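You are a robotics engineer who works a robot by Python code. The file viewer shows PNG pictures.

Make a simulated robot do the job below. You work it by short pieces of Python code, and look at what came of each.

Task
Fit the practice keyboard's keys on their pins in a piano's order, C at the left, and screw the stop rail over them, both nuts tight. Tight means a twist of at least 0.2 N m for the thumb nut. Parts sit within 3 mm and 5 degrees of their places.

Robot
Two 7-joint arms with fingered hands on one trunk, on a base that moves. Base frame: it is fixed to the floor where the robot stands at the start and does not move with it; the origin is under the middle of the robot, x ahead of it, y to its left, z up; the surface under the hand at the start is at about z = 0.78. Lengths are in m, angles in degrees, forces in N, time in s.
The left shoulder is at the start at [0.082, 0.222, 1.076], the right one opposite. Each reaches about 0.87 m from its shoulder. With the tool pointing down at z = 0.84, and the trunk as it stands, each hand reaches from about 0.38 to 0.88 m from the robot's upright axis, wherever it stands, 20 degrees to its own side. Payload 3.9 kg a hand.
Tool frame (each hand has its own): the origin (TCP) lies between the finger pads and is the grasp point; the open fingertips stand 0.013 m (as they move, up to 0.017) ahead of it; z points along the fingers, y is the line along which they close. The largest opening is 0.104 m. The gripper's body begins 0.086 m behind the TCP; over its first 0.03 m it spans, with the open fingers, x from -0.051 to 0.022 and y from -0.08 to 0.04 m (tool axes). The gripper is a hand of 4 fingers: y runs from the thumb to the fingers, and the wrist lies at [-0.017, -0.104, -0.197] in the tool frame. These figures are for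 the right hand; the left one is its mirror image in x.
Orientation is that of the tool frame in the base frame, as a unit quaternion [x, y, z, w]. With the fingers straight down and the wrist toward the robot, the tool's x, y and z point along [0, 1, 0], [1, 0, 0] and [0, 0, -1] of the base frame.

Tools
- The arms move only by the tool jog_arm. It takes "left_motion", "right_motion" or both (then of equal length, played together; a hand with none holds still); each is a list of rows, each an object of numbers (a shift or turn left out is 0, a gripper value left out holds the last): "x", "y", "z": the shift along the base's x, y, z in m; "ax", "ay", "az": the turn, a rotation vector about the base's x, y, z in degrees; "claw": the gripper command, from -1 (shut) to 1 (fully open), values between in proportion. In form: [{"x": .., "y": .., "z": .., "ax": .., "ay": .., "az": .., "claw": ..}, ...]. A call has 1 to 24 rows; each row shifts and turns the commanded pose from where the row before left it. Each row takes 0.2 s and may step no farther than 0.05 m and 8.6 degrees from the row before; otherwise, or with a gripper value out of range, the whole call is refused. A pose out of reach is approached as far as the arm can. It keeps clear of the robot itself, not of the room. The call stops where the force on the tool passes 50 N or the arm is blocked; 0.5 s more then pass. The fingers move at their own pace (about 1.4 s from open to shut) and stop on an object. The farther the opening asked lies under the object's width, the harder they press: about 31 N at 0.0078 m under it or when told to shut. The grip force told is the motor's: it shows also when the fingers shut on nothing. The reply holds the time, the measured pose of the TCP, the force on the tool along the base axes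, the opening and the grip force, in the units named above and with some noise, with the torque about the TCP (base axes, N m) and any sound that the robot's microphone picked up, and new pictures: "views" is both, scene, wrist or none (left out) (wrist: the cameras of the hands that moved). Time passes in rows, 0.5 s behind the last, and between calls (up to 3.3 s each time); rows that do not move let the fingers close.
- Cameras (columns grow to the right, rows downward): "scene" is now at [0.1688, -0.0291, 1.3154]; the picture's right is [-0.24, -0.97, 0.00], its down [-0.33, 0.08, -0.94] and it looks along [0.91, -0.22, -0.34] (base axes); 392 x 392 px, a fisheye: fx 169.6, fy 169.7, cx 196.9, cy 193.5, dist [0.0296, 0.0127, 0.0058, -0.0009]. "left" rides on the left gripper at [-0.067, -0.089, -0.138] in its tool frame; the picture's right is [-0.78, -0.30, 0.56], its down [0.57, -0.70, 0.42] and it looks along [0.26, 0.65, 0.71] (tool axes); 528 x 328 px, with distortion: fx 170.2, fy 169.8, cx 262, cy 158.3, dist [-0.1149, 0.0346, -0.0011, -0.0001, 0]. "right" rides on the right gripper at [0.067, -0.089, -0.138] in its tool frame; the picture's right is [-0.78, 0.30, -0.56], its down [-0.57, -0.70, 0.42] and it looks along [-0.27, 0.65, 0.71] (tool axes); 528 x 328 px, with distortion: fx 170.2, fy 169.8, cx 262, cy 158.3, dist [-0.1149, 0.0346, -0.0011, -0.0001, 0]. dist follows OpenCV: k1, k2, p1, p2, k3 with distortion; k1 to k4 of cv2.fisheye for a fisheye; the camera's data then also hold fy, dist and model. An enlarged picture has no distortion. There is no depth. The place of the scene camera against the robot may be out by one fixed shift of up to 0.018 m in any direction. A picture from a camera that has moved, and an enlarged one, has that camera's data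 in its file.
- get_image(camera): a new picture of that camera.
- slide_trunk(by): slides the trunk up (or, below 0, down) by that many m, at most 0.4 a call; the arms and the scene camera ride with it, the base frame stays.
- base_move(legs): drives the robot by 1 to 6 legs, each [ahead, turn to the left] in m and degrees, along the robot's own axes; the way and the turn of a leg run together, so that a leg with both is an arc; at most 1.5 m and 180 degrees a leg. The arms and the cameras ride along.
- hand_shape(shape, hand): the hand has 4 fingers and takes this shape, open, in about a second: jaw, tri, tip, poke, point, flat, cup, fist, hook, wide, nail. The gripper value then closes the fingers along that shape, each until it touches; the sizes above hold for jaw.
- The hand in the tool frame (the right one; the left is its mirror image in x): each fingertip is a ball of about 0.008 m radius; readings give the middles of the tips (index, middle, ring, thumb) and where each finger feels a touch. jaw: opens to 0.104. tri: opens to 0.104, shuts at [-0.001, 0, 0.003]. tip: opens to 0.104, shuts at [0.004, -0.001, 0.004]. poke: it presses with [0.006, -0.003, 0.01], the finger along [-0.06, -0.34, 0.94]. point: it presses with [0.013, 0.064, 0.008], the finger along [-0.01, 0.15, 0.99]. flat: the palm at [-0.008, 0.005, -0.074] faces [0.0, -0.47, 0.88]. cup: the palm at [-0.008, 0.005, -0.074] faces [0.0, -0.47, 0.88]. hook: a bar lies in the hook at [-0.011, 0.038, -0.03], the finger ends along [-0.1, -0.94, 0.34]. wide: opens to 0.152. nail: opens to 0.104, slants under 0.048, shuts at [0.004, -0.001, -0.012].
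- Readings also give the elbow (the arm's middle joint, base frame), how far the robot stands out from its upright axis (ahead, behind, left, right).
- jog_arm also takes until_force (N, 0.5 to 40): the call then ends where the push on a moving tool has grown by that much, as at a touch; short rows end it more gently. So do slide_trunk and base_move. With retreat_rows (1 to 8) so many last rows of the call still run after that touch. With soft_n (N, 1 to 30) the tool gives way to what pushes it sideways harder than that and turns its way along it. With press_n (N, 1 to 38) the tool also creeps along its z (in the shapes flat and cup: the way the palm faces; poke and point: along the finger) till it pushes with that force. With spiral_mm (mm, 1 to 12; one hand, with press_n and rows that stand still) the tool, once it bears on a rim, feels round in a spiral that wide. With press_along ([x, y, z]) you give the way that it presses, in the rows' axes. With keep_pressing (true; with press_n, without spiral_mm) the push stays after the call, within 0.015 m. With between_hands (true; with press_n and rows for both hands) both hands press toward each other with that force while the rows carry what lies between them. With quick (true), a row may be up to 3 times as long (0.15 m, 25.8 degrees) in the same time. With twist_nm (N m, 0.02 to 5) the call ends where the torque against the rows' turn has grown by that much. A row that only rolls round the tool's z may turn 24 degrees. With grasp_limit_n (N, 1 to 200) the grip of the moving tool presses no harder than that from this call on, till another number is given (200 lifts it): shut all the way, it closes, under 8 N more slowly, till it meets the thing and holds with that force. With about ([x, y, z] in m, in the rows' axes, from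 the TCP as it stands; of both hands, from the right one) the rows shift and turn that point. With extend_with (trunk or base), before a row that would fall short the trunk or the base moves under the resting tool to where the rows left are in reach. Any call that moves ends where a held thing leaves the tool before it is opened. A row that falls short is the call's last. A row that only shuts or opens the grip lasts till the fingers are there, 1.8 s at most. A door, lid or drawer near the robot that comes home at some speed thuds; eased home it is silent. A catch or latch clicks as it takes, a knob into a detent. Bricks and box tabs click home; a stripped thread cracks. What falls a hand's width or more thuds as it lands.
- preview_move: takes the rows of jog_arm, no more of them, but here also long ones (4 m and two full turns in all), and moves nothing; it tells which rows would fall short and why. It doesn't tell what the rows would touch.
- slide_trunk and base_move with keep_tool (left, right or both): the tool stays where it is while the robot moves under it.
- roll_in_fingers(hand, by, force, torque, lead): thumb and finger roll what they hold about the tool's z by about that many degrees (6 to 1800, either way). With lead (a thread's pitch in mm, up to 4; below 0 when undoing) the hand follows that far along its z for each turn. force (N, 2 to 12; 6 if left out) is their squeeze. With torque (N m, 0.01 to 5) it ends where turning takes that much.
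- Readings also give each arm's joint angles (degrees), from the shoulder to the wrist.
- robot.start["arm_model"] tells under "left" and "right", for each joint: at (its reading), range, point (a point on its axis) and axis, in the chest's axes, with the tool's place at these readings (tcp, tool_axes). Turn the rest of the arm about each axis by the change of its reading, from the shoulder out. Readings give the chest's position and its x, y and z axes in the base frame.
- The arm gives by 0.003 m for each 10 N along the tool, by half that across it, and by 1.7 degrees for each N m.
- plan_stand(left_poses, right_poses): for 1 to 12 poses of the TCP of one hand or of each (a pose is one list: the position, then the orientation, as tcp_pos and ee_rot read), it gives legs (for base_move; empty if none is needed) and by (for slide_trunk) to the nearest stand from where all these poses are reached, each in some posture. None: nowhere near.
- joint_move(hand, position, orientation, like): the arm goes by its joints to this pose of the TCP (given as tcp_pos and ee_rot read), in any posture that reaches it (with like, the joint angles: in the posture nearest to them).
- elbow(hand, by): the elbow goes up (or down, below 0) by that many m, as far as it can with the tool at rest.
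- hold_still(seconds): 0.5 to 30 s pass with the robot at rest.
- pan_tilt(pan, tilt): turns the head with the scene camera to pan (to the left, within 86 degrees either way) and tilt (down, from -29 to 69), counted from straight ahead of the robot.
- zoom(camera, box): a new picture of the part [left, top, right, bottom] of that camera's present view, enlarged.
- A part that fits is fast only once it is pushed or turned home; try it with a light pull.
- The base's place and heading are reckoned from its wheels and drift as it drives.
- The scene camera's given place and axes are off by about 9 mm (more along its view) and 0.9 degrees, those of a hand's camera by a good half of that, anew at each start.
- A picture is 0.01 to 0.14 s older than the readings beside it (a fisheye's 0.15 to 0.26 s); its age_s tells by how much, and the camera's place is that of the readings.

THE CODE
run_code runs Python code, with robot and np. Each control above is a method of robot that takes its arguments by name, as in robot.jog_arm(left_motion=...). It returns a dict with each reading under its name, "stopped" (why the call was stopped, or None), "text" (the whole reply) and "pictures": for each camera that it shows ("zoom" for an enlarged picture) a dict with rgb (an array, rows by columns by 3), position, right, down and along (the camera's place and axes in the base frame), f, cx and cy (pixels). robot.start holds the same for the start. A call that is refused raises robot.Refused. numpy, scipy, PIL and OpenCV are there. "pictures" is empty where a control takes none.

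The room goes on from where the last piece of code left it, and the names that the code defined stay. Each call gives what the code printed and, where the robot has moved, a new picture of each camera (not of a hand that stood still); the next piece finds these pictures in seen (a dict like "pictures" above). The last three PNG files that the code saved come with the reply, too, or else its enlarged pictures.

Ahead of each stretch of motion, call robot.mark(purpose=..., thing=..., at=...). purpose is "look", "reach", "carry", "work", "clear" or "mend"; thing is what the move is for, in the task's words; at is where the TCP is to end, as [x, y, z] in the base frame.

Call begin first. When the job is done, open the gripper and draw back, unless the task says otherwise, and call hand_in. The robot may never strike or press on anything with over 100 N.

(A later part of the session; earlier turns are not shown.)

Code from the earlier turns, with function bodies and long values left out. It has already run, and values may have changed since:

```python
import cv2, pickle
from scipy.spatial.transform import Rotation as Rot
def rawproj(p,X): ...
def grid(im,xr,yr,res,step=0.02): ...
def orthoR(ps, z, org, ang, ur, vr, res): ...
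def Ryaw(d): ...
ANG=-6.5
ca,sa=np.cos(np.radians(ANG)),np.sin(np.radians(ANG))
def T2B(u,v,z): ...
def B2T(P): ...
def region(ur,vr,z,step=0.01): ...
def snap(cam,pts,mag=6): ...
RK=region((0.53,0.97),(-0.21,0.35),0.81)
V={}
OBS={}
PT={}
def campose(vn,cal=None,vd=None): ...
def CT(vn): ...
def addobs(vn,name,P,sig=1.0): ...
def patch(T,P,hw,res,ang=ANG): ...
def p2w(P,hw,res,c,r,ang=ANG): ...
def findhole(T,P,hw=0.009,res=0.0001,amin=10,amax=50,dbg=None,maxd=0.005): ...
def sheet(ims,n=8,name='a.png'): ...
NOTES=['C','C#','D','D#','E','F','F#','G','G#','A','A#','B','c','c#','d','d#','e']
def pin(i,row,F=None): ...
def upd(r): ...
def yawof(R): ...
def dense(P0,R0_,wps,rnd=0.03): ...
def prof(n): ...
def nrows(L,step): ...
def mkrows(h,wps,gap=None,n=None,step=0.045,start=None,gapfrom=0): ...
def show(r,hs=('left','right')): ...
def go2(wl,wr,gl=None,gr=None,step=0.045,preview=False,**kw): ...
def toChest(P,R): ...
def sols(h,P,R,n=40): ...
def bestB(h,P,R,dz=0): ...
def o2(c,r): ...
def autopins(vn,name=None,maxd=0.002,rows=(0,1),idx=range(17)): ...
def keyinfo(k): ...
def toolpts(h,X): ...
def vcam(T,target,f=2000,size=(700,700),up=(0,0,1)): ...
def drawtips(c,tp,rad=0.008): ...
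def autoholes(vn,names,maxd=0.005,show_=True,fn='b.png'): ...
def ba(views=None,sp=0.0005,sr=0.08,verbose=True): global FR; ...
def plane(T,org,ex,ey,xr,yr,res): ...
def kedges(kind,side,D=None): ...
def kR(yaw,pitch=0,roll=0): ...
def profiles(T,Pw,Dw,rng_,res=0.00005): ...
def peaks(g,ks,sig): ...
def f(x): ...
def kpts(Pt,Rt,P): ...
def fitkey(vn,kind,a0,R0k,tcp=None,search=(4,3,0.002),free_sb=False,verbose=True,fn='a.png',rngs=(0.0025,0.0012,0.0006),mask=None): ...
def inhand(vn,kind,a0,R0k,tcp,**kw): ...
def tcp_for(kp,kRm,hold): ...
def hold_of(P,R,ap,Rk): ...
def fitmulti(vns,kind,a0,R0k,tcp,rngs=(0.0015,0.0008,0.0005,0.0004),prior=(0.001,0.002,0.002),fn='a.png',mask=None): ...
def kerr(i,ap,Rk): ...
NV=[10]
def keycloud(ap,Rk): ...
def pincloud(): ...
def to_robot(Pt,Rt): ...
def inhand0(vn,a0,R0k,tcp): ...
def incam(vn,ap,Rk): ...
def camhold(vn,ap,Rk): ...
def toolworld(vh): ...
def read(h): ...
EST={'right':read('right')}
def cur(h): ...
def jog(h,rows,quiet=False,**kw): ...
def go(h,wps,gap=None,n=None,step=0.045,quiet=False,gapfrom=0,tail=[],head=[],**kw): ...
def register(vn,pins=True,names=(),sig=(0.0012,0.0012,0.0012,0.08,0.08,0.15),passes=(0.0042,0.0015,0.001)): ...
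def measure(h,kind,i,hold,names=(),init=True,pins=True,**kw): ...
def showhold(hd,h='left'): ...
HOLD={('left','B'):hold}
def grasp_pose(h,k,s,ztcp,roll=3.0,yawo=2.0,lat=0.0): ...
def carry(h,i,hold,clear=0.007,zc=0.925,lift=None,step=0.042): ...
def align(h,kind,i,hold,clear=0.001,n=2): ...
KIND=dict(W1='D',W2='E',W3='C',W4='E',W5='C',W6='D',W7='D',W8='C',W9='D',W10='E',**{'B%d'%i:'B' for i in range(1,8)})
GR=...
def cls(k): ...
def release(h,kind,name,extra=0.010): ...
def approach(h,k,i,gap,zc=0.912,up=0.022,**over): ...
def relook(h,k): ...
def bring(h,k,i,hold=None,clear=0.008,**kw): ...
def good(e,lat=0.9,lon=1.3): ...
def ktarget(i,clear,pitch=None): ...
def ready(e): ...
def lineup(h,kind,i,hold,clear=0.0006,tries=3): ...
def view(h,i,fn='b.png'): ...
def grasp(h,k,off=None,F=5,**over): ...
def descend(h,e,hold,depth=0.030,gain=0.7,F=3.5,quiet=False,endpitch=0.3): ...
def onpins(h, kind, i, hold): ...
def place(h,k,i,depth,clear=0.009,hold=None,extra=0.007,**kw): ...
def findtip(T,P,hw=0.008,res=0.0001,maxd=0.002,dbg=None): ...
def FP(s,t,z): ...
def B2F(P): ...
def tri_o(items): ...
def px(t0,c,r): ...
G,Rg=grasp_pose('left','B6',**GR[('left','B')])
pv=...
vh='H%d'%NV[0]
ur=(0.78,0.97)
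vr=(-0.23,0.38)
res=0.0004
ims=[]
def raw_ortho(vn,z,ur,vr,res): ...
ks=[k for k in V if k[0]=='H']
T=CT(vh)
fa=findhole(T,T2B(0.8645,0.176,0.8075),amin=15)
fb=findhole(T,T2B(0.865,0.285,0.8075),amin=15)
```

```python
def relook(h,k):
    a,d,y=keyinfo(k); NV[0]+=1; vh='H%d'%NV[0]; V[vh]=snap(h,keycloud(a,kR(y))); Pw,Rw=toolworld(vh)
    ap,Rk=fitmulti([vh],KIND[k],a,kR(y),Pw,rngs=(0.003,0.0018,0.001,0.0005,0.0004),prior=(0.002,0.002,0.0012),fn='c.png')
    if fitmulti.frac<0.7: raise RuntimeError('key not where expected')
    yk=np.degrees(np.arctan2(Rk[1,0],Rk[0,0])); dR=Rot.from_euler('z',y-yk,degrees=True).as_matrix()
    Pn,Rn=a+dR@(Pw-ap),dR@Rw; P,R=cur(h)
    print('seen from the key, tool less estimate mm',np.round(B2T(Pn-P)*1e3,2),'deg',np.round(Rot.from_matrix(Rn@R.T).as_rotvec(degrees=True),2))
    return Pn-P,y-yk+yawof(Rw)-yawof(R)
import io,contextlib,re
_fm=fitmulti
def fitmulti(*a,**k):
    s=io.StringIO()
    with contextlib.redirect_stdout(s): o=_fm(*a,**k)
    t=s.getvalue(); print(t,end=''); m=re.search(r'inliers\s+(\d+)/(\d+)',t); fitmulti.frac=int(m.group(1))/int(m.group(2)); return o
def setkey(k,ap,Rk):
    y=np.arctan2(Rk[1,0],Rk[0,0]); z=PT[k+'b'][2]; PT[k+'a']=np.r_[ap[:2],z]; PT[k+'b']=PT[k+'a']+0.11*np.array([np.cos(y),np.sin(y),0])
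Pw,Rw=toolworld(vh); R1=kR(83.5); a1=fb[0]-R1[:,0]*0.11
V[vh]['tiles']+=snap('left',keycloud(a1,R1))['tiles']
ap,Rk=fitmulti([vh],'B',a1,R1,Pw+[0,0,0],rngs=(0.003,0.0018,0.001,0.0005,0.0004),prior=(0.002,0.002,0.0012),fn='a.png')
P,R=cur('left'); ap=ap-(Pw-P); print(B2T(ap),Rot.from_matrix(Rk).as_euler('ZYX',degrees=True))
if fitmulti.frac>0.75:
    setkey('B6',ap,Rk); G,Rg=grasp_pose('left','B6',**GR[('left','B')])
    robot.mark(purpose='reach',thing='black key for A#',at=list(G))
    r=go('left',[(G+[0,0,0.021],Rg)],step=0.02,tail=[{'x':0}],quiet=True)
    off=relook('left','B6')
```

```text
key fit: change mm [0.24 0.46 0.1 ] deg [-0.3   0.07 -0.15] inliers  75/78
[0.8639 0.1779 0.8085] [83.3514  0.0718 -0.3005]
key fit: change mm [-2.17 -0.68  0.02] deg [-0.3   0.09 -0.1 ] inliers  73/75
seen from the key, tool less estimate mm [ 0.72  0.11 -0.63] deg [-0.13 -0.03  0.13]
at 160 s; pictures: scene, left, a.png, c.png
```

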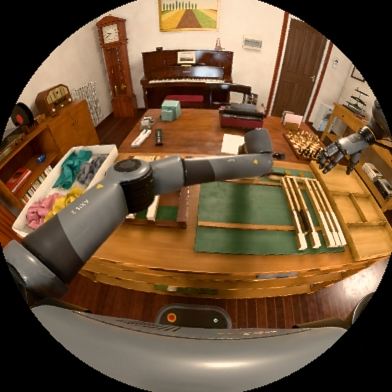

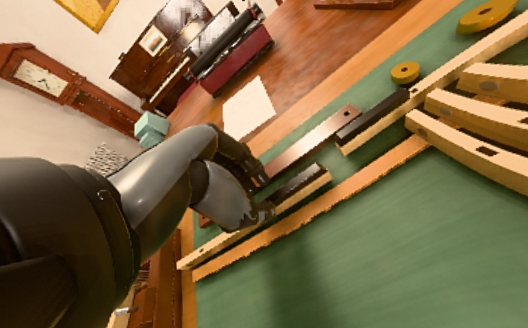

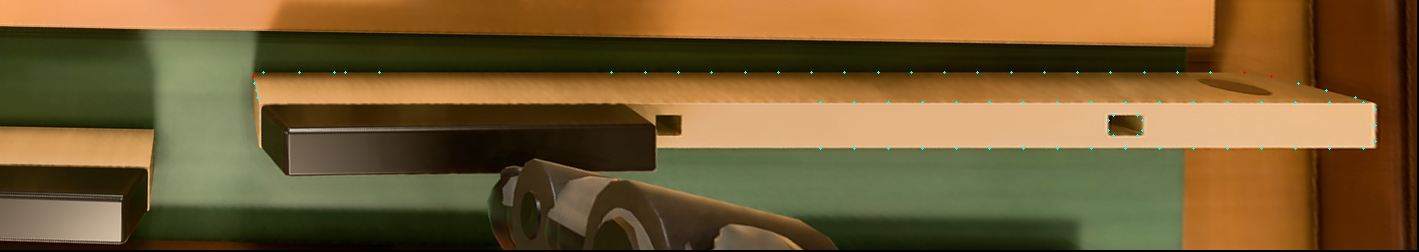

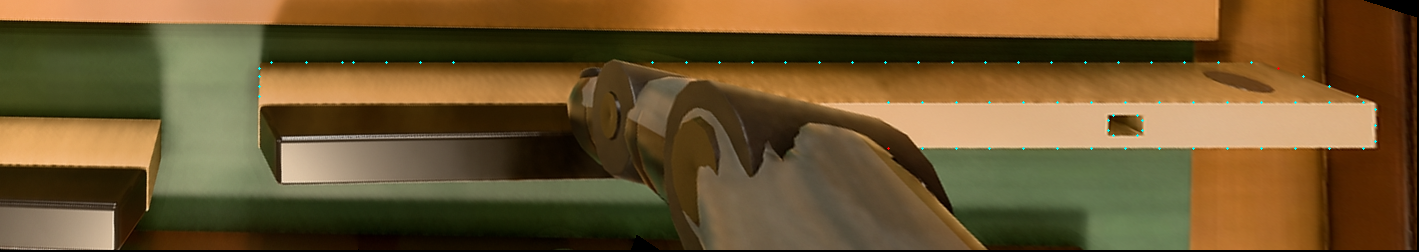

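```python
grasp('left','B6',off)
print(place('left','B6',10,0.019,clear=0.010,step=0.04))
```

```text
closed: gap 0.0056 [[-0.0083, 0.0046, 0.0042], [0.0108, 0.0046, 0.0037], None, [0.0002, -0.0062, 0.0035]]
left uvz [0.742  0.4954 0.8843] yaw -96.61 tilt [ 0.24 -2.58] F [0.7, -0.5, -1.0] T [0.01, 0.01, 0.0] gap 0.0052 grip 17.9 q [51.7, 66.3, -39.6, 102.8, 111.8, -74.5, -48.8]
clock: 166.9 | left_touch: [[-0.0086, 0.0052, 0.0039], [0.0114, 0.0049, 0.004], -, [-0.0005, -0.0058, 0.0029]] | left joints allow a turn about the tool's z of: [140.0, -190.0]
H64 landmarks front/rear/other [8, 8] 0 of 16 median mm 0.09 shift [-0.26  0.67  0.88] [-0.05  0.03 -0.  ]
tool less estimate mm [ 0.62 -0.52 -0.88] deg [ 0.05  0.23 -0.02]
from hole: pitch,yaw [2.04 0.51]
key fit: change mm [ 0.66 -0.52  0.32] deg [0.04 0.31 0.09] inliers  73/74
hole mouths less pin tips (along, left, up) mm: a [-0.05 -0.74 11.37] b [-0.43  0.39  3.35] roll,pitch,yaw [0.08 4.18 0.58]
hold: TCP in key frame mm [-26.77  -1.21  10.82] key roll,pitch,yaw against upright hand [2.54 4.43 2.37]
H65 landmarks front/rear/other [7, 8] 0 of 15 median mm 0.08 shift [ 0.55  0.17 -0.08] [ 0.01  0.05 -0.04]
tool less estimate mm [-0.06  0.1   0.43] deg [ 0.23 -0.09  0.22]
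from hole: pitch,yaw [0.09 0.05]
key fit: change mm [-0.07  0.03  0.04] deg [ 0.02 -0.01 -0.02] inliers  73/74
hole mouths less pin tips (along, left, up) mm: a [-0.    0.38  4.15] b [-0.13  0.88  1.07] roll,pitch,yaw [0.25 1.6  0.26]
front hole about 19.6 mm down its pin, of 19.0 asked
H66 landmarks front/rear/other [7, 11] 0 of 18 median mm 0.04 shift [-0.02  1.13 -0.23] [0.02 0.05 0.02]
tool less estimate mm [ 0.05 -0.25 -0.43] deg [-0.31  0.1  -0.29]
from hole: pitch,yaw [-0.39  0.6 ]
key fit: change mm [ 0.24 -0.21 -0.11] deg [ 0.98  0.11 -0.05] inliers  35/41
hole mouths less pin tips (along, left, up) mm: a [  0.6    0.13 -19.42] b [  0.51   0.77 -19.6 ] roll,pitch,yaw [0.92 0.09 0.33]
True
at 171 s; pictures: scene, left, a.png, b.png
```

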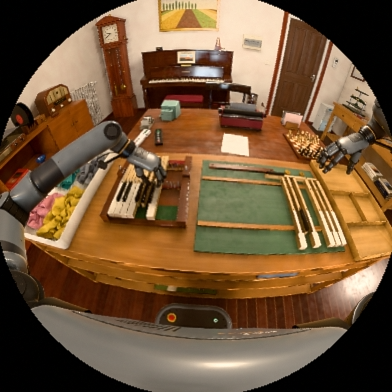

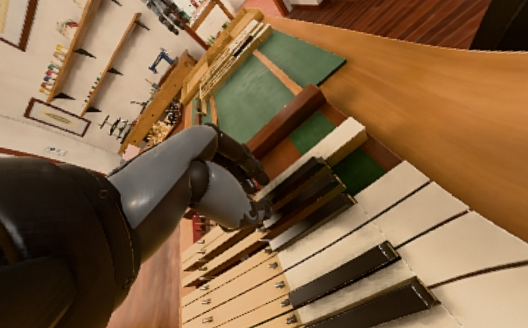

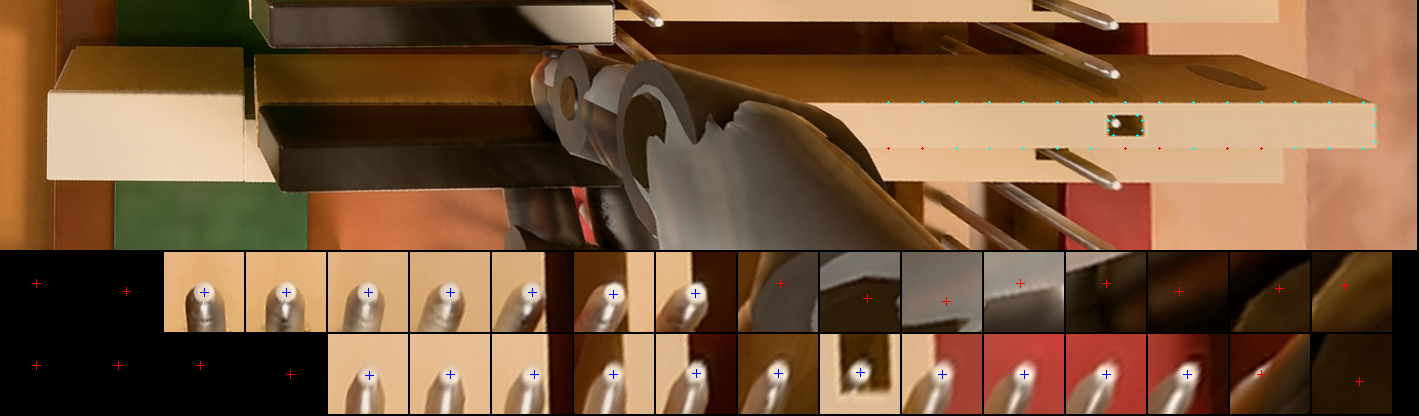

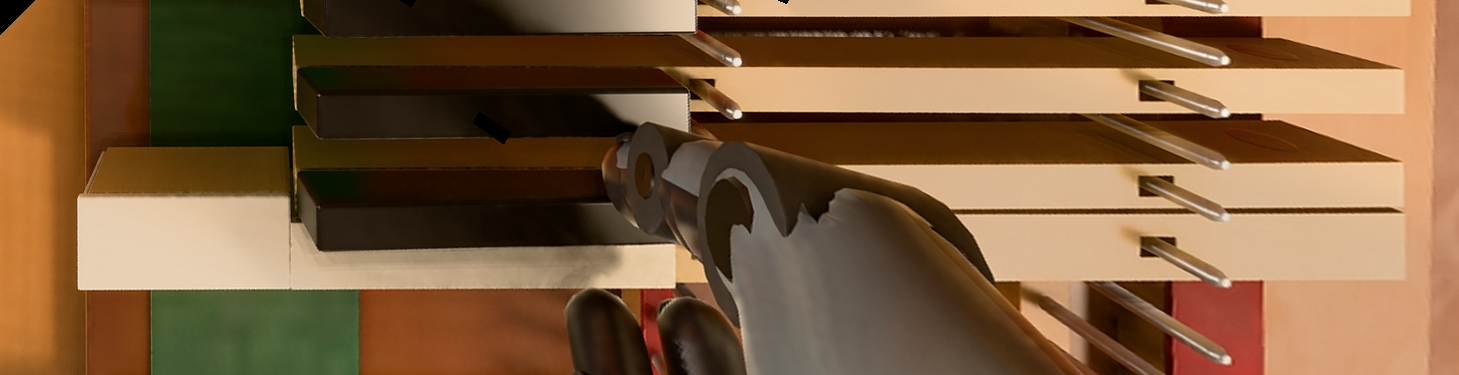

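```python
Mx=np.diag([-1.,1,1]); My=np.diag([1.,-1,1])
for c in 'BW':
    hd=HOLD[('left',c)]; HOLD[('right',c)]=(Mx@hd[0],Mx@hd[1]@My); GR[('right',c)]=dict(GR[('left',c)],lat=-GR[('left',c)]['lat'])
hd=HOLD[('right','B')]; HOLD[('right','B')]=(hd[0],hd[1]@kR(0,-1.5)); showhold(HOLD[('right','B')],'right')
def jog2(rl,rr,**kw):
    r=upd(robot.jog_arm(left_motion=rl,right_motion=rr,**kw))
    for h,rows in (('left',rl),('right',rr)):
        P,R=EST[h]
        for w in rows:
            P=P+[w.get('x',0),w.get('y',0),w.get('z',0)]; R=Rot.from_rotvec([w.get('ax',0),w.get('ay',0),w.get('az',0)],degrees=True).as_matrix()@R
        EST[h]=read(h) if r.get('stopped') or np.linalg.norm(P-read(h)[0])>0.004 else (P,R)
    show(r); return r
EST['right']=read('right')
G,Rg=grasp_pose('right','B5',**dict(GR[('right','B')],ztcp=0.012))
robot.mark(purpose='reach',thing='black key for c#',at=list(G))
r=upd(robot.hand_shape(shape='tri',hand='right'))
P,R=cur('left')
wl=[(np.r_[P[:2],0.93],None,0.04),(T2B(0.70,0.78,1.0),Ryaw(-80))]; wr=[(G+[0,-0.01,0.09],Rg,0.04),(G+[0,0,0.022],None)]
n=max(len(mkrows('left',wl)),len(mkrows('right',wr)))
r=jog2(mkrows('left',wl,n=n)+[{'x':0}],mkrows('right',wr,gap=0.016,n=n)+[{'x':0}])
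off=relook('right','B5')
```

```text
hold: TCP in key frame mm [-26.41   1.24  11.48] key roll,pitch,yaw against upright hand [-2.59  3.01 -2.37]
left uvz [0.7  0.78 1.  ] yaw -80.00 tilt [0. 0.] F [0.4, -1.5, -0.3] T [-0.02, 0.02, 0.05] gap 0.0165 grip 0.1 q [42.9, 94.6, -24.7, 83.2, 130.2, -92.0, -63.7]
right uvz [ 0.665  -0.0393  0.8494] yaw 84.34 tilt [0.4  2.97] F [0.6, 0.2, 0.3] T [0.01, 0.01, 0.01] gap 0.0163 grip 0.0 q [50.1, 98.0, -56.5, 100.4, 140.2, -72.5, -84.7]
clock: 174.4 | left joints allow a turn about the tool's z of: [30.0, -220.0] | right joints allow a turn about the tool's z of: [60.0, -120.0]
key fit: change mm [-0.74 -0.49  0.14] deg [0.37 0.05 0.09] inliers  71/74
seen from the key, tool less estimate mm [ 0.34 -0.32 -0.09] deg [ 0.05 -0.08 -0.09]
at 174 s; pictures: scene, right, left, c.png
```

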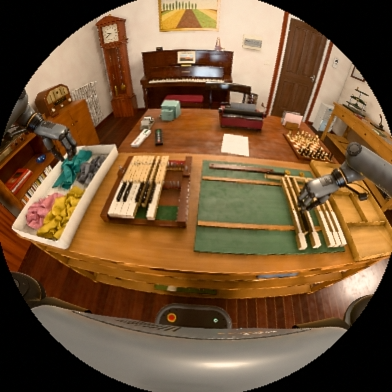

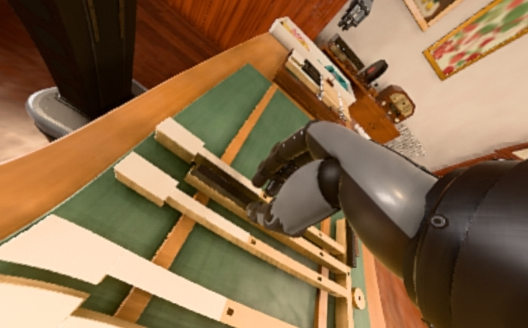

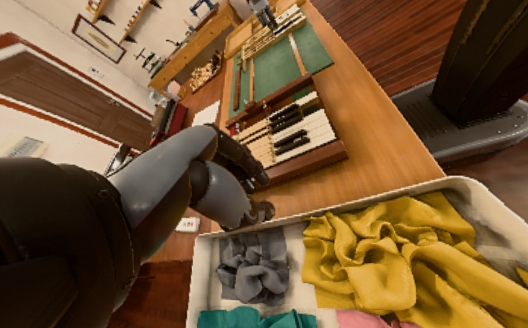

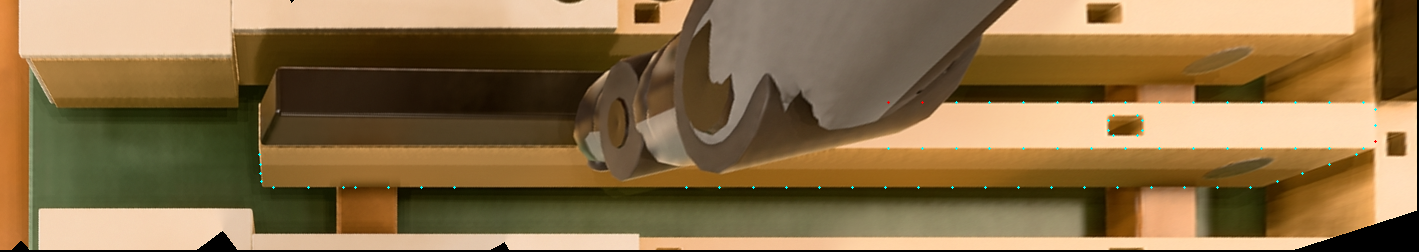

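```python
grasp('right','B5',off,ztcp=0.012)
print(place('right','B5',13,0.022,clear=0.011))
```

```text
closed: gap 0.0054 [[0.0074, 0.0051, 0.0045], [-0.0108, 0.0037, 0.0041], None, [0.0001, -0.0056, 0.0022]]
right uvz [0.7429 0.4513 0.8856] yaw 87.44 tilt [1.58 2.52] F [0.1, 0.1, -0.4] T [0.01, 0.04, 0.01] gap 0.0047 grip 18.0 q [83.1, 34.2, -70.0, 88.6, 105.7, -55.3, -29.3]
clock: 180.9 | right_touch: [[0.0085, 0.0048, 0.0036], [-0.0107, 0.0041, 0.0044], -, [-0.0003, -0.0059, 0.0035]] | right joints allow a turn about the tool's z of: [190.0, -60.0]
H69 landmarks front/rear/other [3, 4] 0 of 7 median mm 0.01 shift [-1.24 -0.93 -0.25] [-0.    0.02 -0.03]
tool less estimate mm [ 1.23  0.3  -0.02] deg [0.09 0.25 0.22]
from hole: pitch,yaw [-0.28 -0.14]
key fit: change mm [-0.86 -0.03  0.05] deg [ 0.05 -0.19 -0.1 ] inliers  68/74
hole mouths less pin tips (along, left, up) mm: a [ 0.63  0.29 14.22] b [ 0.51  0.24 11.55] roll,pitch,yaw [ 0.11  1.39 -0.02]
hold: TCP in key frame mm [-25.56   1.27  11.43] key roll,pitch,yaw against upright hand [-2.56  2.53 -2.6 ]
H70 landmarks front/rear/other [4, 4] 0 of 8 median mm 0.02 shift [-0.12  0.94  1.87] [0.09 0.01 0.  ]
tool less estimate mm [-0.81 -1.02  0.41] deg [ 0.23 -0.22 -0.05]
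from hole: pitch,yaw [ 0.02 -0.04]
key fit: change mm [-0.02  0.11 -0.24] deg [ 0.02 -0.07  0.01] inliers  66/74
hole mouths less pin tips (along, left, up) mm: a [-0.6  -0.78  3.95] b [-0.71 -0.93  1.36] roll,pitch,yaw [ 0.27  1.35 -0.08]
front hole about 22.5 mm down its pin, of 22.0 asked
H71 landmarks front/rear/other [2, 3] 0 of 6 median mm 0.10 shift [-0.29 -0.11  0.22] [ 0.01  0.02 -0.1 ]
tool less estimate mm [-0.37  0.18 -0.28] deg [0.09 0.09 0.02]
rear hole not found (array([0.9235, 0.356 , 0.8362]), (np.float64(1.246825845239058), np.float64(26.411302322236185), np.float64(29.294999999999995)))
key fit: change mm [-0.14 -0.17  0.09] deg [-0.24  0.78 -0.06] inliers  40/41
hole mouths less pin tips (along, left, up) mm: a [ -0.99  -0.31 -22.57] b [ -1.1   -0.43 -24.81] roll,pitch,yaw [ 0.12  1.17 -0.06]
True
at 185 s; pictures: scene, right, a.png, b.png
```

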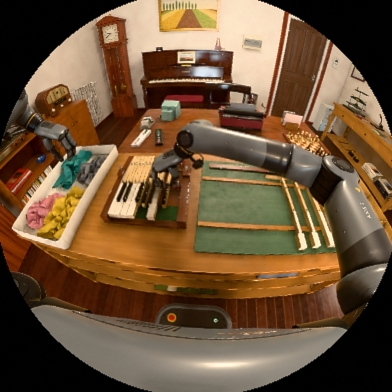

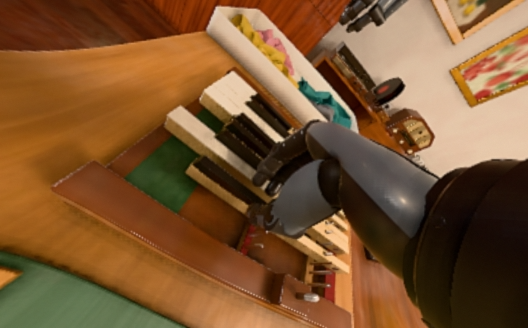

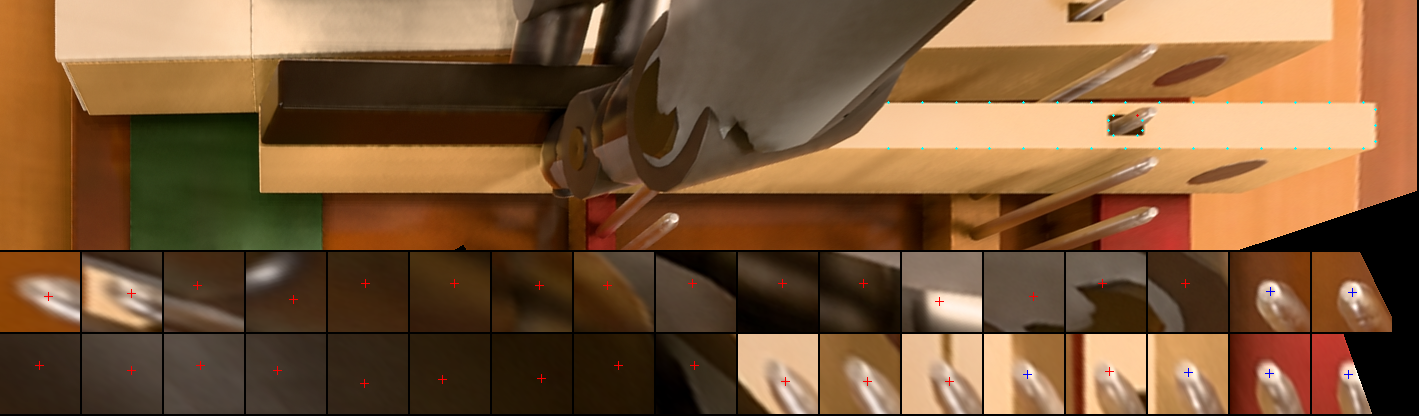

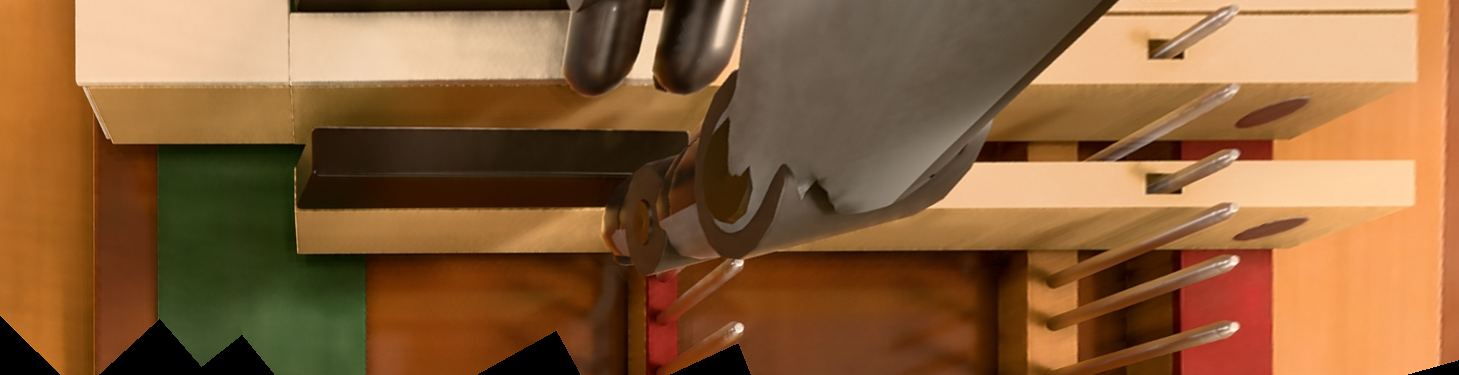

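```python
_ft0=findtip
def findtip(T,P,hw=0.008,res=0.0001,maxd=0.002,dbg=None):
    im=patch(T,P,hw,res); x=im.astype(np.float32); n=x.shape[0]
    b=np.clip(2.6*(x[...,2]-0.6*x[...,0]),0,None)
    yy,xx=np.mgrid[-20:21,-20:21]; rr=np.hypot(xx,yy)
    disk=(rr<=9.5).astype(np.float32); disk/=disk.sum(); ring=((rr>13)&(rr<=19)).astype(np.float32); ring/=ring.sum()
    b=0.5*b+0.5*x[...,2]
    m=cv2.filter2D(b,-1,disk); m2=cv2.filter2D(b*b,-1,disk); rg=cv2.filter2D(b,-1,ring); g=m-0.5*rg-0.6*np.sqrt(np.maximum(m2-m*m,0))
    g=cv2.GaussianBlur(g,(0,0),1.5)
    R_,C_=np.mgrid[:n,:n]; g2=np.where(np.hypot(R_-n/2,C_-n/2)*res<maxd,g,-1e3)
    r,c=np.unravel_index(np.argmax(g2),g.shape); ok=np.hypot(r-n/2,c-n/2)*res<maxd-2*res and m[r,c]>140 and g[r,c]>78 and m[r,c]-rg[r,c]>25 and (im[max(0,r-22):r+22,max(0,c-22):c+22].sum(-1)>0).all()
    if dbg is not None:
        im=im[40:-40,40:-40].copy(); cv2.drawMarker(im,(int(c)-40,int(r)-40),(0,0,255) if ok else (255,0,0),0,8,1); dbg.append(im)
    return p2w(P,hw,res,c,r) if ok else None
dbg=[]
for vn in ('H69','H70','H71','H65'): dbg+=register(vn)
sheet(dbg,17,'a.png')
```

```text
H69 landmarks front/rear/other [3, 0] 0 of 3 median mm 0.07 shift [0.05 0.03 0.21] [ 0.01 -0.    0.  ]
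H70 landmarks front/rear/other [1, 2] 0 of 3 median mm 0.03 shift [0.05 1.07 1.57] [ 0.02 -0.03  0.05]
H71 landmarks front/rear/other [2, 2] 0 of 4 median mm 0.09 shift [ 0.78 -0.22  0.88] [ 0.02  0.02 -0.  ]
H65 landmarks front/rear/other [7, 8] 0 of 15 median mm 0.05 shift [0.55 0.21 0.  ] [ 0.    0.05 -0.04]
at 185 s; pictures: a.png
```

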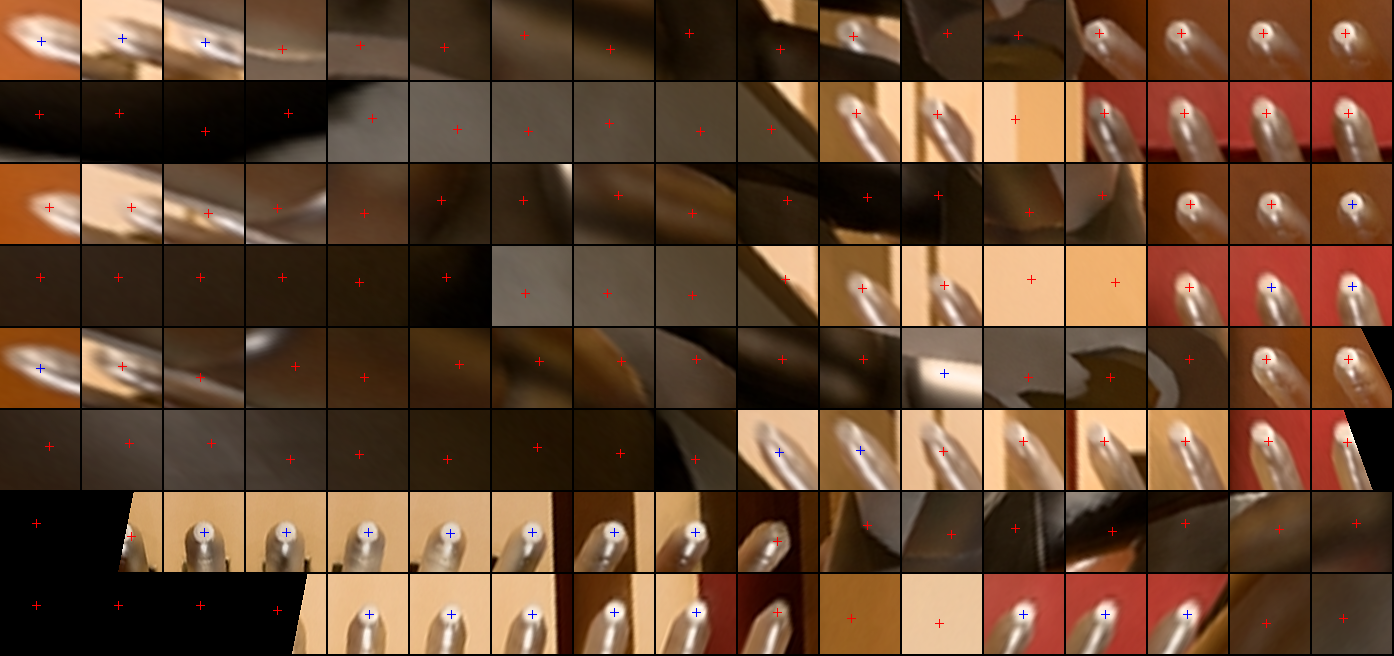

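```python
def findtip(T,P,hw=0.008,res=0.0001,maxd=0.002,dbg=None):
    im=patch(T,P,hw,res); b=im[...,2].astype(np.float32); n=b.shape[0]
    yy,xx=np.mgrid[-20:21,-20:21]; rr=np.hypot(xx,yy)
    disk=(rr<=9.5).astype(np.float32); disk/=disk.sum(); ring=((rr>13)&(rr<=19)).astype(np.float32); ring/=ring.sum()
    m=cv2.filter2D(b,-1,disk); m2=cv2.filter2D(b*b,-1,disk); rg=cv2.filter2D(b,-1,ring); g=m-0.6*rg-0.6*np.sqrt(np.maximum(m2-m*m,0))
    g=cv2.GaussianBlur(g,(0,0),1.5)
    R_,C_=np.mgrid[:n,:n]; g2=np.where(np.hypot(R_-n/2,C_-n/2)*res<maxd,g,-1e3)
    r,c=np.unravel_index(np.argmax(g2),g.shape); ok=np.hypot(r-n/2,c-n/2)*res<maxd-2*res and m[r,c]>135 and g[r,c]>66 and m[r,c]-rg[r,c]>20 and (im[max(0,r-16):r+16,max(0,c-16):c+16].sum(-1)>0).all()
    if dbg is not None:
        im=im[40:-40,40:-40].copy(); cv2.drawMarker(im,(int(c)-40,int(r)-40),(0,0,255) if ok else (255,0,0),0,8,1); dbg.append(im)
    return p2w(P,hw,res,c,r) if ok else None
dbg=[]
for vn in ('H69','H70','H71'): dbg+=register(vn)
sheet(dbg,17,'b.png')
for i in (7,9):
    Pt,Rt=tcp_for(*ktarget(i,-0.015),HOLD[('right','W')])
    print(robot.preview_move(right_motion=mkrows('right',[(cur('right')[0]+[0,0,0.075],None),(np.r_[Pt[:2],0.925],Rt),(Pt,None)],n=20))['text'].split('\n')[0])
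```

```text
H69 landmarks front/rear/other [5, 5] 0 of 10 median mm 0.08 shift [-1.29 -0.96 -0.15] [-0.    0.04 -0.03]
H70 landmarks front/rear/other [3, 4] 0 of 8 median mm 0.07 shift [-0.07  1.05  1.77] [ 0.04 -0.01  0.03]
H71 landmarks front/rear/other [2, 4] 0 of 8 median mm 0.14 shift [-0.25 -0.25  0.18] [ 0.09  0.03 -0.11]
every row is in reach
every row is in reach
at 185 s; pictures: scene, b.png
```

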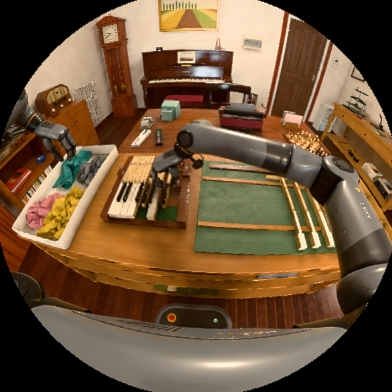

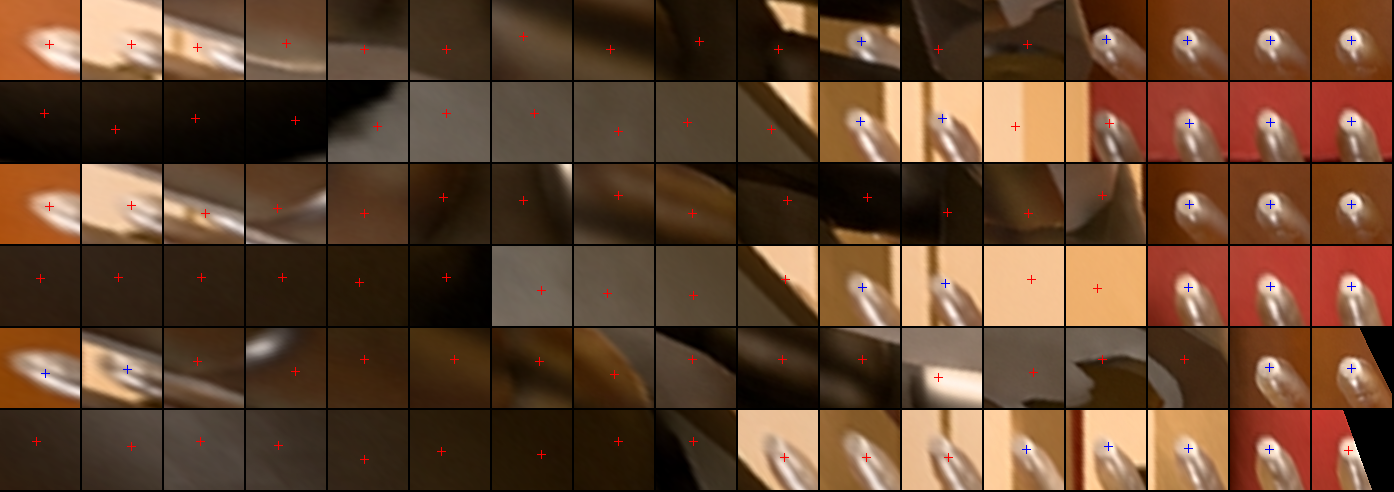

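```python
GR[('right','W')].update(s=0.024,yawo=3.0,roll=3.5,lat=0.0013)
off=approach('right','W6',7,0.020)
grasp('right','W6',off)
hold,e=bring('right','W6',7,clear=0.010)
hold,e,ok=lineup('right','D',7,hold); print(ok); showhold(hold,'right')
```

```text
key fit: change mm [-0.32 -0.23  0.03] deg [ 0.26 -0.12 -0.09] inliers  86/94
seen from the key, tool less estimate mm [ 1.07 -0.2   0.93] deg [-0.37 -0.34  0.06]
closed: gap 0.0059 [[0.0083, 0.0043, 0.0029], [-0.0111, 0.0029, 0.0035], None, [-0.0009, -0.0058, 0.0032]]
right uvz [0.7893 0.535  0.8703] yaw 86.63 tilt [-1.81  3.15] F [-0.4, -0.3, 1.5] T [-0.01, -0.01, 0.01] gap 0.0057 grip 18.1 q [88.3, 8.6, -66.4, 50.5, 108.4, -61.8, -40.4]
clock: 196.4 | right_touch: [[0.0087, 0.0046, 0.0025], [-0.0111, 0.0018, 0.0034], -, [-0.0009, -0.0064, 0.0031]] | right joints allow a turn about the tool's z of: [120.0, -10.0]
H74 landmarks front/rear/other [5, 6] 0 of 13 median mm 0.12 shift [-0.2   0.38  0.71] [ 0.09  0.05 -0.13]
tool less estimate mm [ 0.89 -0.1   0.38] deg [-0.29 -0.12 -0.31]
from hole: pitch,yaw [ 2.26 -2.12]
key fit: change mm [-0.87  0.56 -0.57] deg [ 0.08 -0.86 -0.69] inliers  88/97
hole mouths less pin tips (along, left, up) mm: a [-0.28  1.65 13.45] b [-0.67 -4.36  7.99] roll,pitch,yaw [-0.26  2.85 -3.13]
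hold: TCP in key frame mm [23.55  0.79 -0.91] key roll,pitch,yaw against upright hand [-2.91  0.89 -4.49]
H75 landmarks front/rear/other [4, 6] 0 of 10 median mm 0.11 shift [-0.21 -0.03  0.39] [0.02 0.01 0.03]
tool less estimate mm [-0.59 -0.68 -0.34] deg [-0.12  0.33 -0.06]
from hole: pitch,yaw [-0.14 -0.12]
key fit: change mm [ 0.03 -0.01  0.03] deg [-0.03  0.17  0.15] inliers  85/97
hole mouths less pin tips (along, left, up) mm: a [-0.56 -0.72  3.51] b [-0.71 -0.78 -0.23] roll,pitch,yaw [-0.17  1.94 -0.03]
True
hold: TCP in key frame mm [23.51  0.8  -0.94] key roll,pitch,yaw against upright hand [-2.94  0.92 -4.46]
at 197 s; pictures: scene, right, c.png, a.png
```

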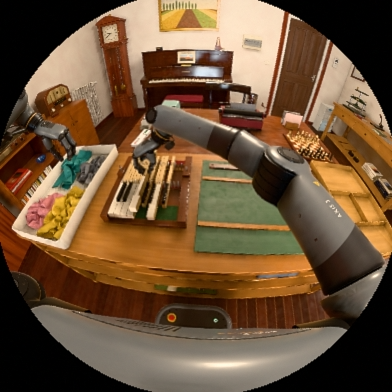

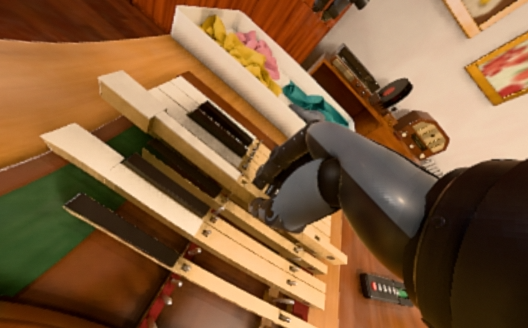

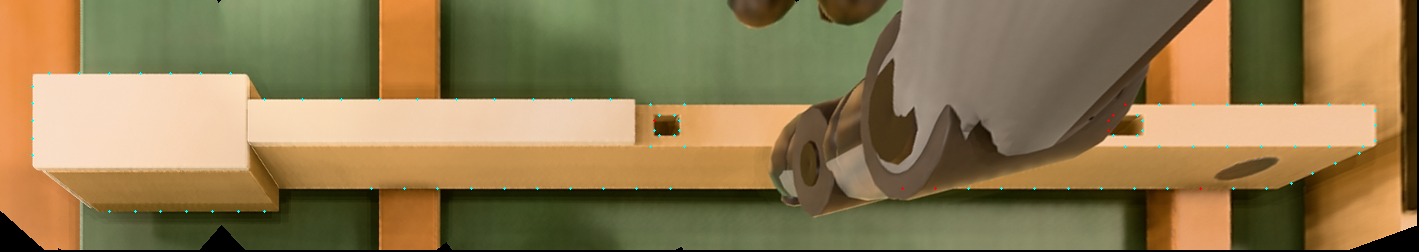

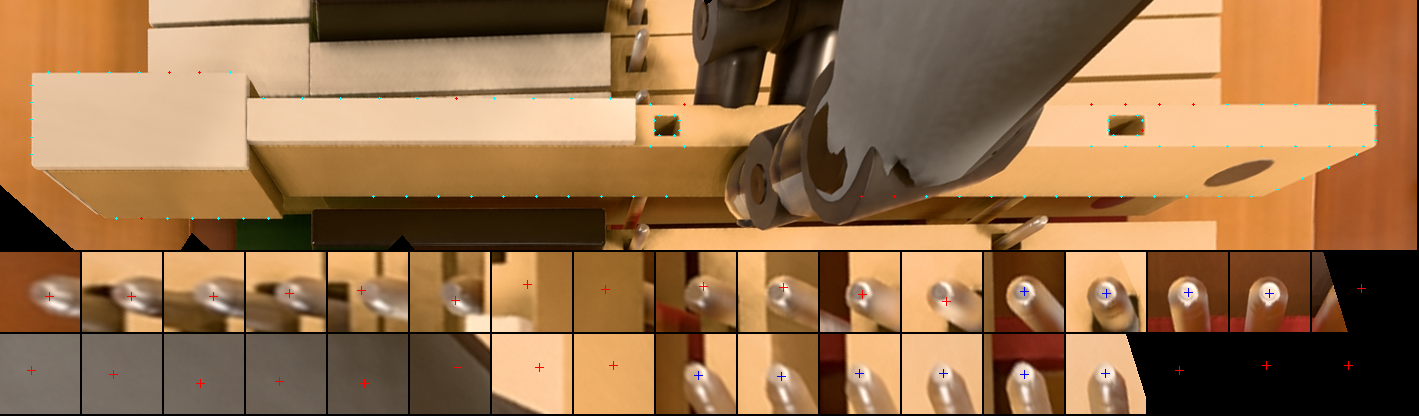

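```python
def finish(h,k,i,hold,e,depth,extra=0.006):
    HOLD[(h,cls(k))]=hold
    r=descend(h,e,hold,depth=depth,quiet=True)
    if not onpins(h,KIND[k],i,hold): print('NOT ON THE PINS'); return False
    release(h,KIND[k],NOTES[i],extra); view(h,i,'b.png'); return True
print(finish('right','W6',7,hold,e,0.0145))
```

```text
front hole about 13.8 mm down its pin, of 14.5 asked
H76 landmarks front/rear/other [4, 6] 0 of 13 median mm 0.19 shift [-1.12  1.35  1.27] [ 0.14  0.1  -0.22]
tool less estimate mm [0.27 1.13 0.25] deg [ 0.12  0.04 -0.31]
from hole: pitch,yaw [-0.07 -0.06]
key fit: change mm [-0.02 -0.11  0.07] deg [-0.61  0.07  0.08] inliers  63/63
hole mouths less pin tips (along, left, up) mm: a [  0.37   0.75 -14.16] b [  0.28   0.19 -14.83] roll,pitch,yaw [-0.67  0.35 -0.29]
True
at 200 s; pictures: scene, right, a.png, b.png
```

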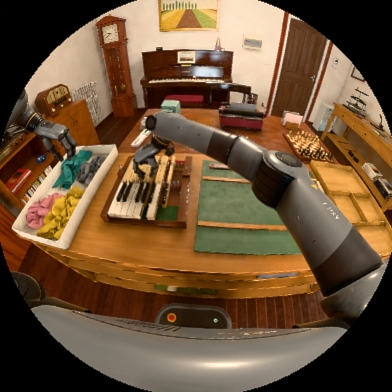

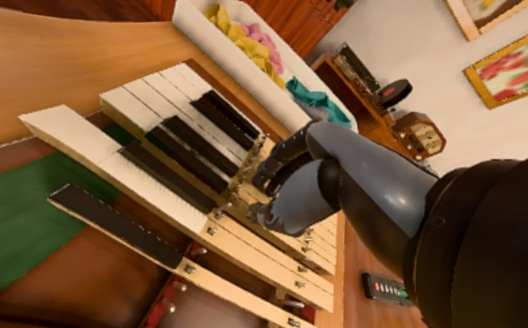

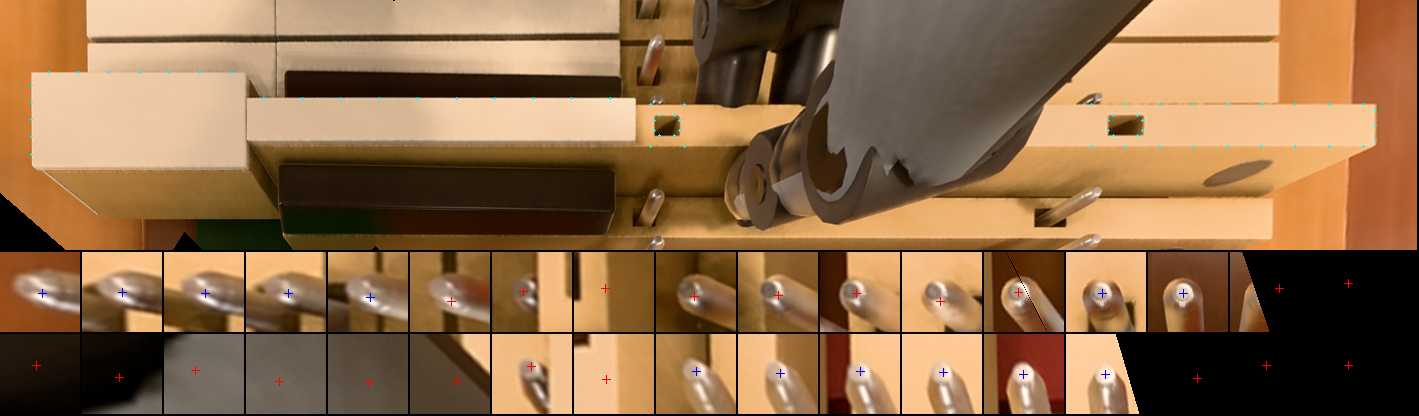

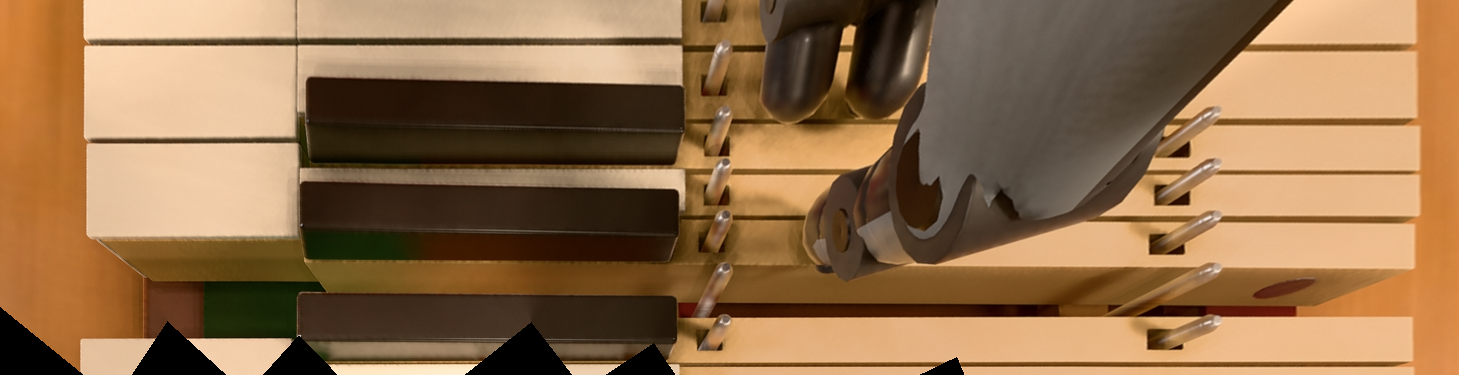

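```python
GR[('right','W')].update(yawo=4.0)
off=approach('right','W7',9,0.020)
grasp('right','W7',off)
hold,e=bring('right','W7',9,clear=0.009)
hold,e,ok=lineup('right','D',9,hold); print(ok); showhold(hold,'right')
```

```text
key fit: change mm [-0.31  0.61  0.72] deg [ 0.26 -0.05 -0.11] inliers  92/95
seen from the key, tool less estimate mm [ 0.44 -1.19 -1.36] deg [ 0.04 -0.39  0.68]
closed: gap 0.0057 [[0.0085, 0.0059, 0.0029], [-0.0116, 0.0029, 0.0027], None, [-0.0012, -0.0059, 0.0032]]
right uvz [0.7909 0.511  0.8698] yaw 89.48 tilt [-0.54  3.03] F [0.8, 0.0, -1.2] T [-0.02, 0.03, -0.03] gap 0.0044 grip 17.8 q [86.3, 13.8, -66.6, 56.8, 109.2, -62.0, -43.7]
clock: 211.4 | right_touch: [[0.008, 0.0059, 0.0027], [-0.0114, 0.0047, 0.0043], -, [-0.0012, -0.0056, 0.0033]] | right joints allow a turn about the tool's z of: [140.0, -10.0]
H79 landmarks front/rear/other [5, 6] 0 of 14 median mm 0.13 shift [-0.73 -0.3   1.6 ] [ 0.08  0.04 -0.1 ]
tool less estimate mm [-0.19 -0.44 -0.2 ] deg [ 0.07 -0.38  0.29]
from hole: pitch,yaw [0.73 0.86]
key fit: change mm [-0.65  0.84 -0.27] deg [-1.12 -0.41 -0.73] inliers  88/97
hole mouths less pin tips (along, left, up) mm: a [-0.72 -0.12 11.62] b [-0.85  0.7   8.66] roll,pitch,yaw [-1.03  1.54  0.44]
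hold: TCP in key frame mm [24.18 -0.04 -0.68] key roll,pitch,yaw against upright hand [-4.05  1.28 -4.32]
H80 landmarks front/rear/other [8, 5] 0 of 15 median mm 0.20 shift [-0.68  0.2   1.59] [ 0.18  0.08 -0.06]
tool less estimate mm [ 0.28 -0.82  0.43] deg [-0.13  0.06 -0.22]
from hole: pitch,yaw [-0.07 -0.07]
key fit: change mm [-0.08 -0.03  0.03] deg [0.14 0.05 0.11] inliers  88/95
hole mouths less pin tips (along, left, up) mm: a [ 0.3  -0.77  4.15] b [ 0.17 -1.13  1.02] roll,pitch,yaw [ 0.01  1.63 -0.19]
True
hold: TCP in key frame mm [24.26 -0.01 -0.72] key roll,pitch,yaw against upright hand [-3.92  1.26 -4.28]
at 212 s; pictures: scene, right, c.png, a.png
```

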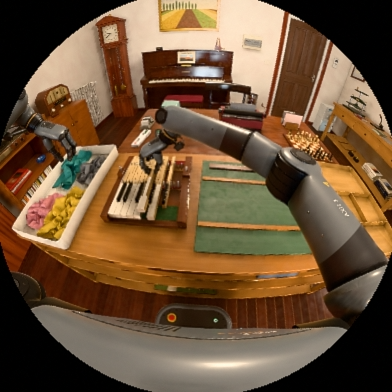

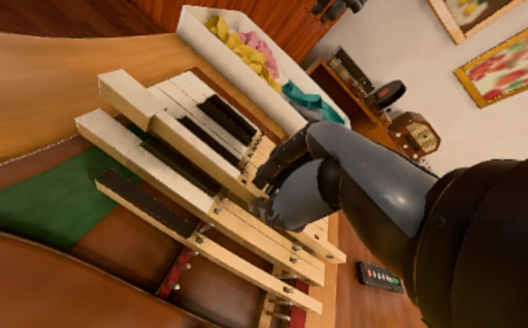

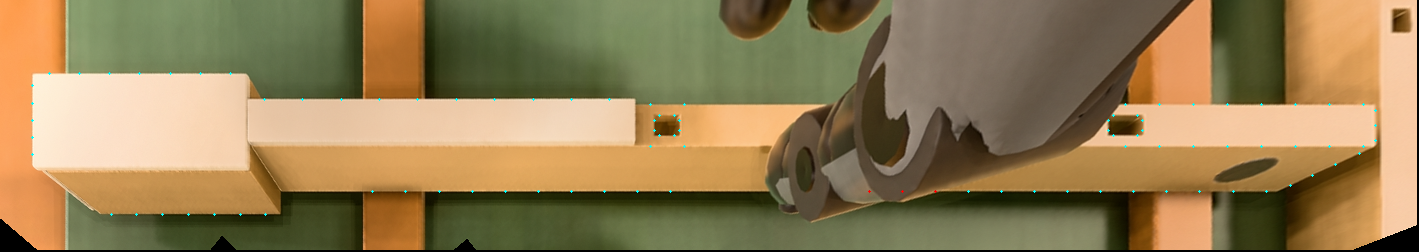

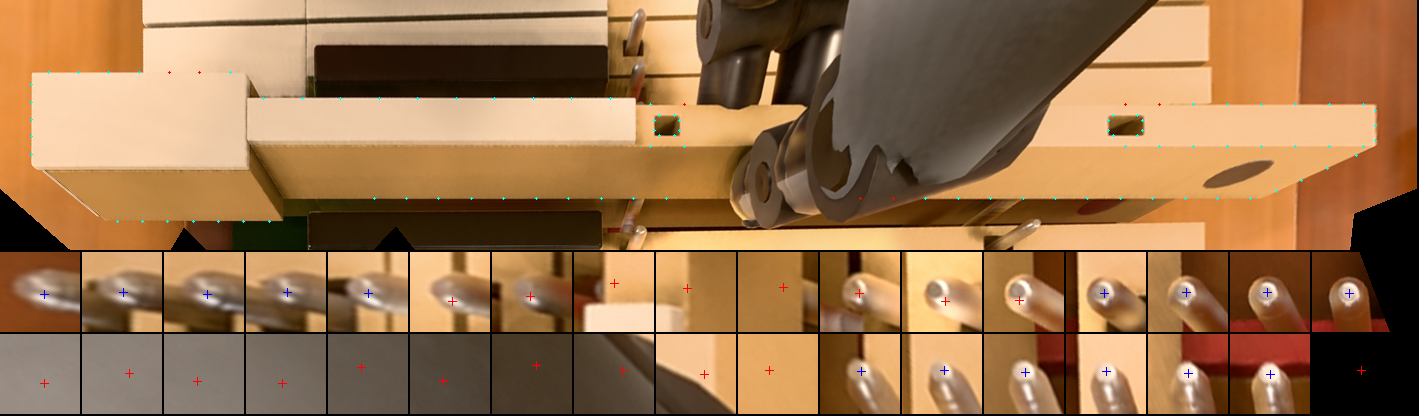

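```python
def autopins(vn,name=None,maxd=0.002,rows=(0,1),idx=range(17)):
    T=CT(vn); dbg=[]; o=T[0]['position']
    for ri in rows:
        for i in idx:
            OBS.pop((vn,('pin',i,ri)),None); q=pin(i,ri)
            P=findtip(T,q,dbg=dbg,maxd=maxd); far=V[vn]['cam']=='right' and abs(B2F(q)[1]-B2F(o)[1])>0.68*(o[2]-q[2])
            if P is not None: addobs(vn,('pin',i,ri),P,12.0 if far else 2.0)
    return dbg
hold,e=measure('right','D',9,hold)
if ready(e): print(finish('right','W7',9,hold,e,0.0145))
```

```text
H81 landmarks front/rear/other [4, 6] 0 of 11 median mm 0.10 shift [-0.79  0.36  1.42] [0.03 0.01 0.09]
tool less estimate mm [-0.2  -0.04 -0.34] deg [-0.15 -0.07  0.15]
from hole: pitch,yaw [-0.1  -0.17]
key fit: change mm [ 0.09  0.   -0.04] deg [-0.09  0.15  0.17] inliers  87/95
hole mouths less pin tips (along, left, up) mm: a [ 0.21 -0.95  3.75] b [ 0.08 -1.03  0.69] roll,pitch,yaw [-0.24  1.59 -0.04]
front hole about 13.9 mm down its pin, of 14.5 asked
H82 landmarks front/rear/other [3, 6] 0 of 9 median mm 0.13 shift [-0.65  1.04  0.41] [ 0.03  0.02 -0.  ]
tool less estimate mm [-0.37  0.64 -1.36] deg [0.08 0.28 0.05]
from hole: pitch,yaw [-0.05 -0.05]
key fit: change mm [-0.07 -0.05  0.05] deg [0.01 0.06 0.09] inliers  60/61
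hole mouths less pin tips (along, left, up) mm: a [ -0.24   0.3  -15.69] b [ -0.33   0.46 -16.83] roll,pitch,yaw [-0.17  0.59  0.08]
True
at 216 s; pictures: scene, right, a.png, b.png
```

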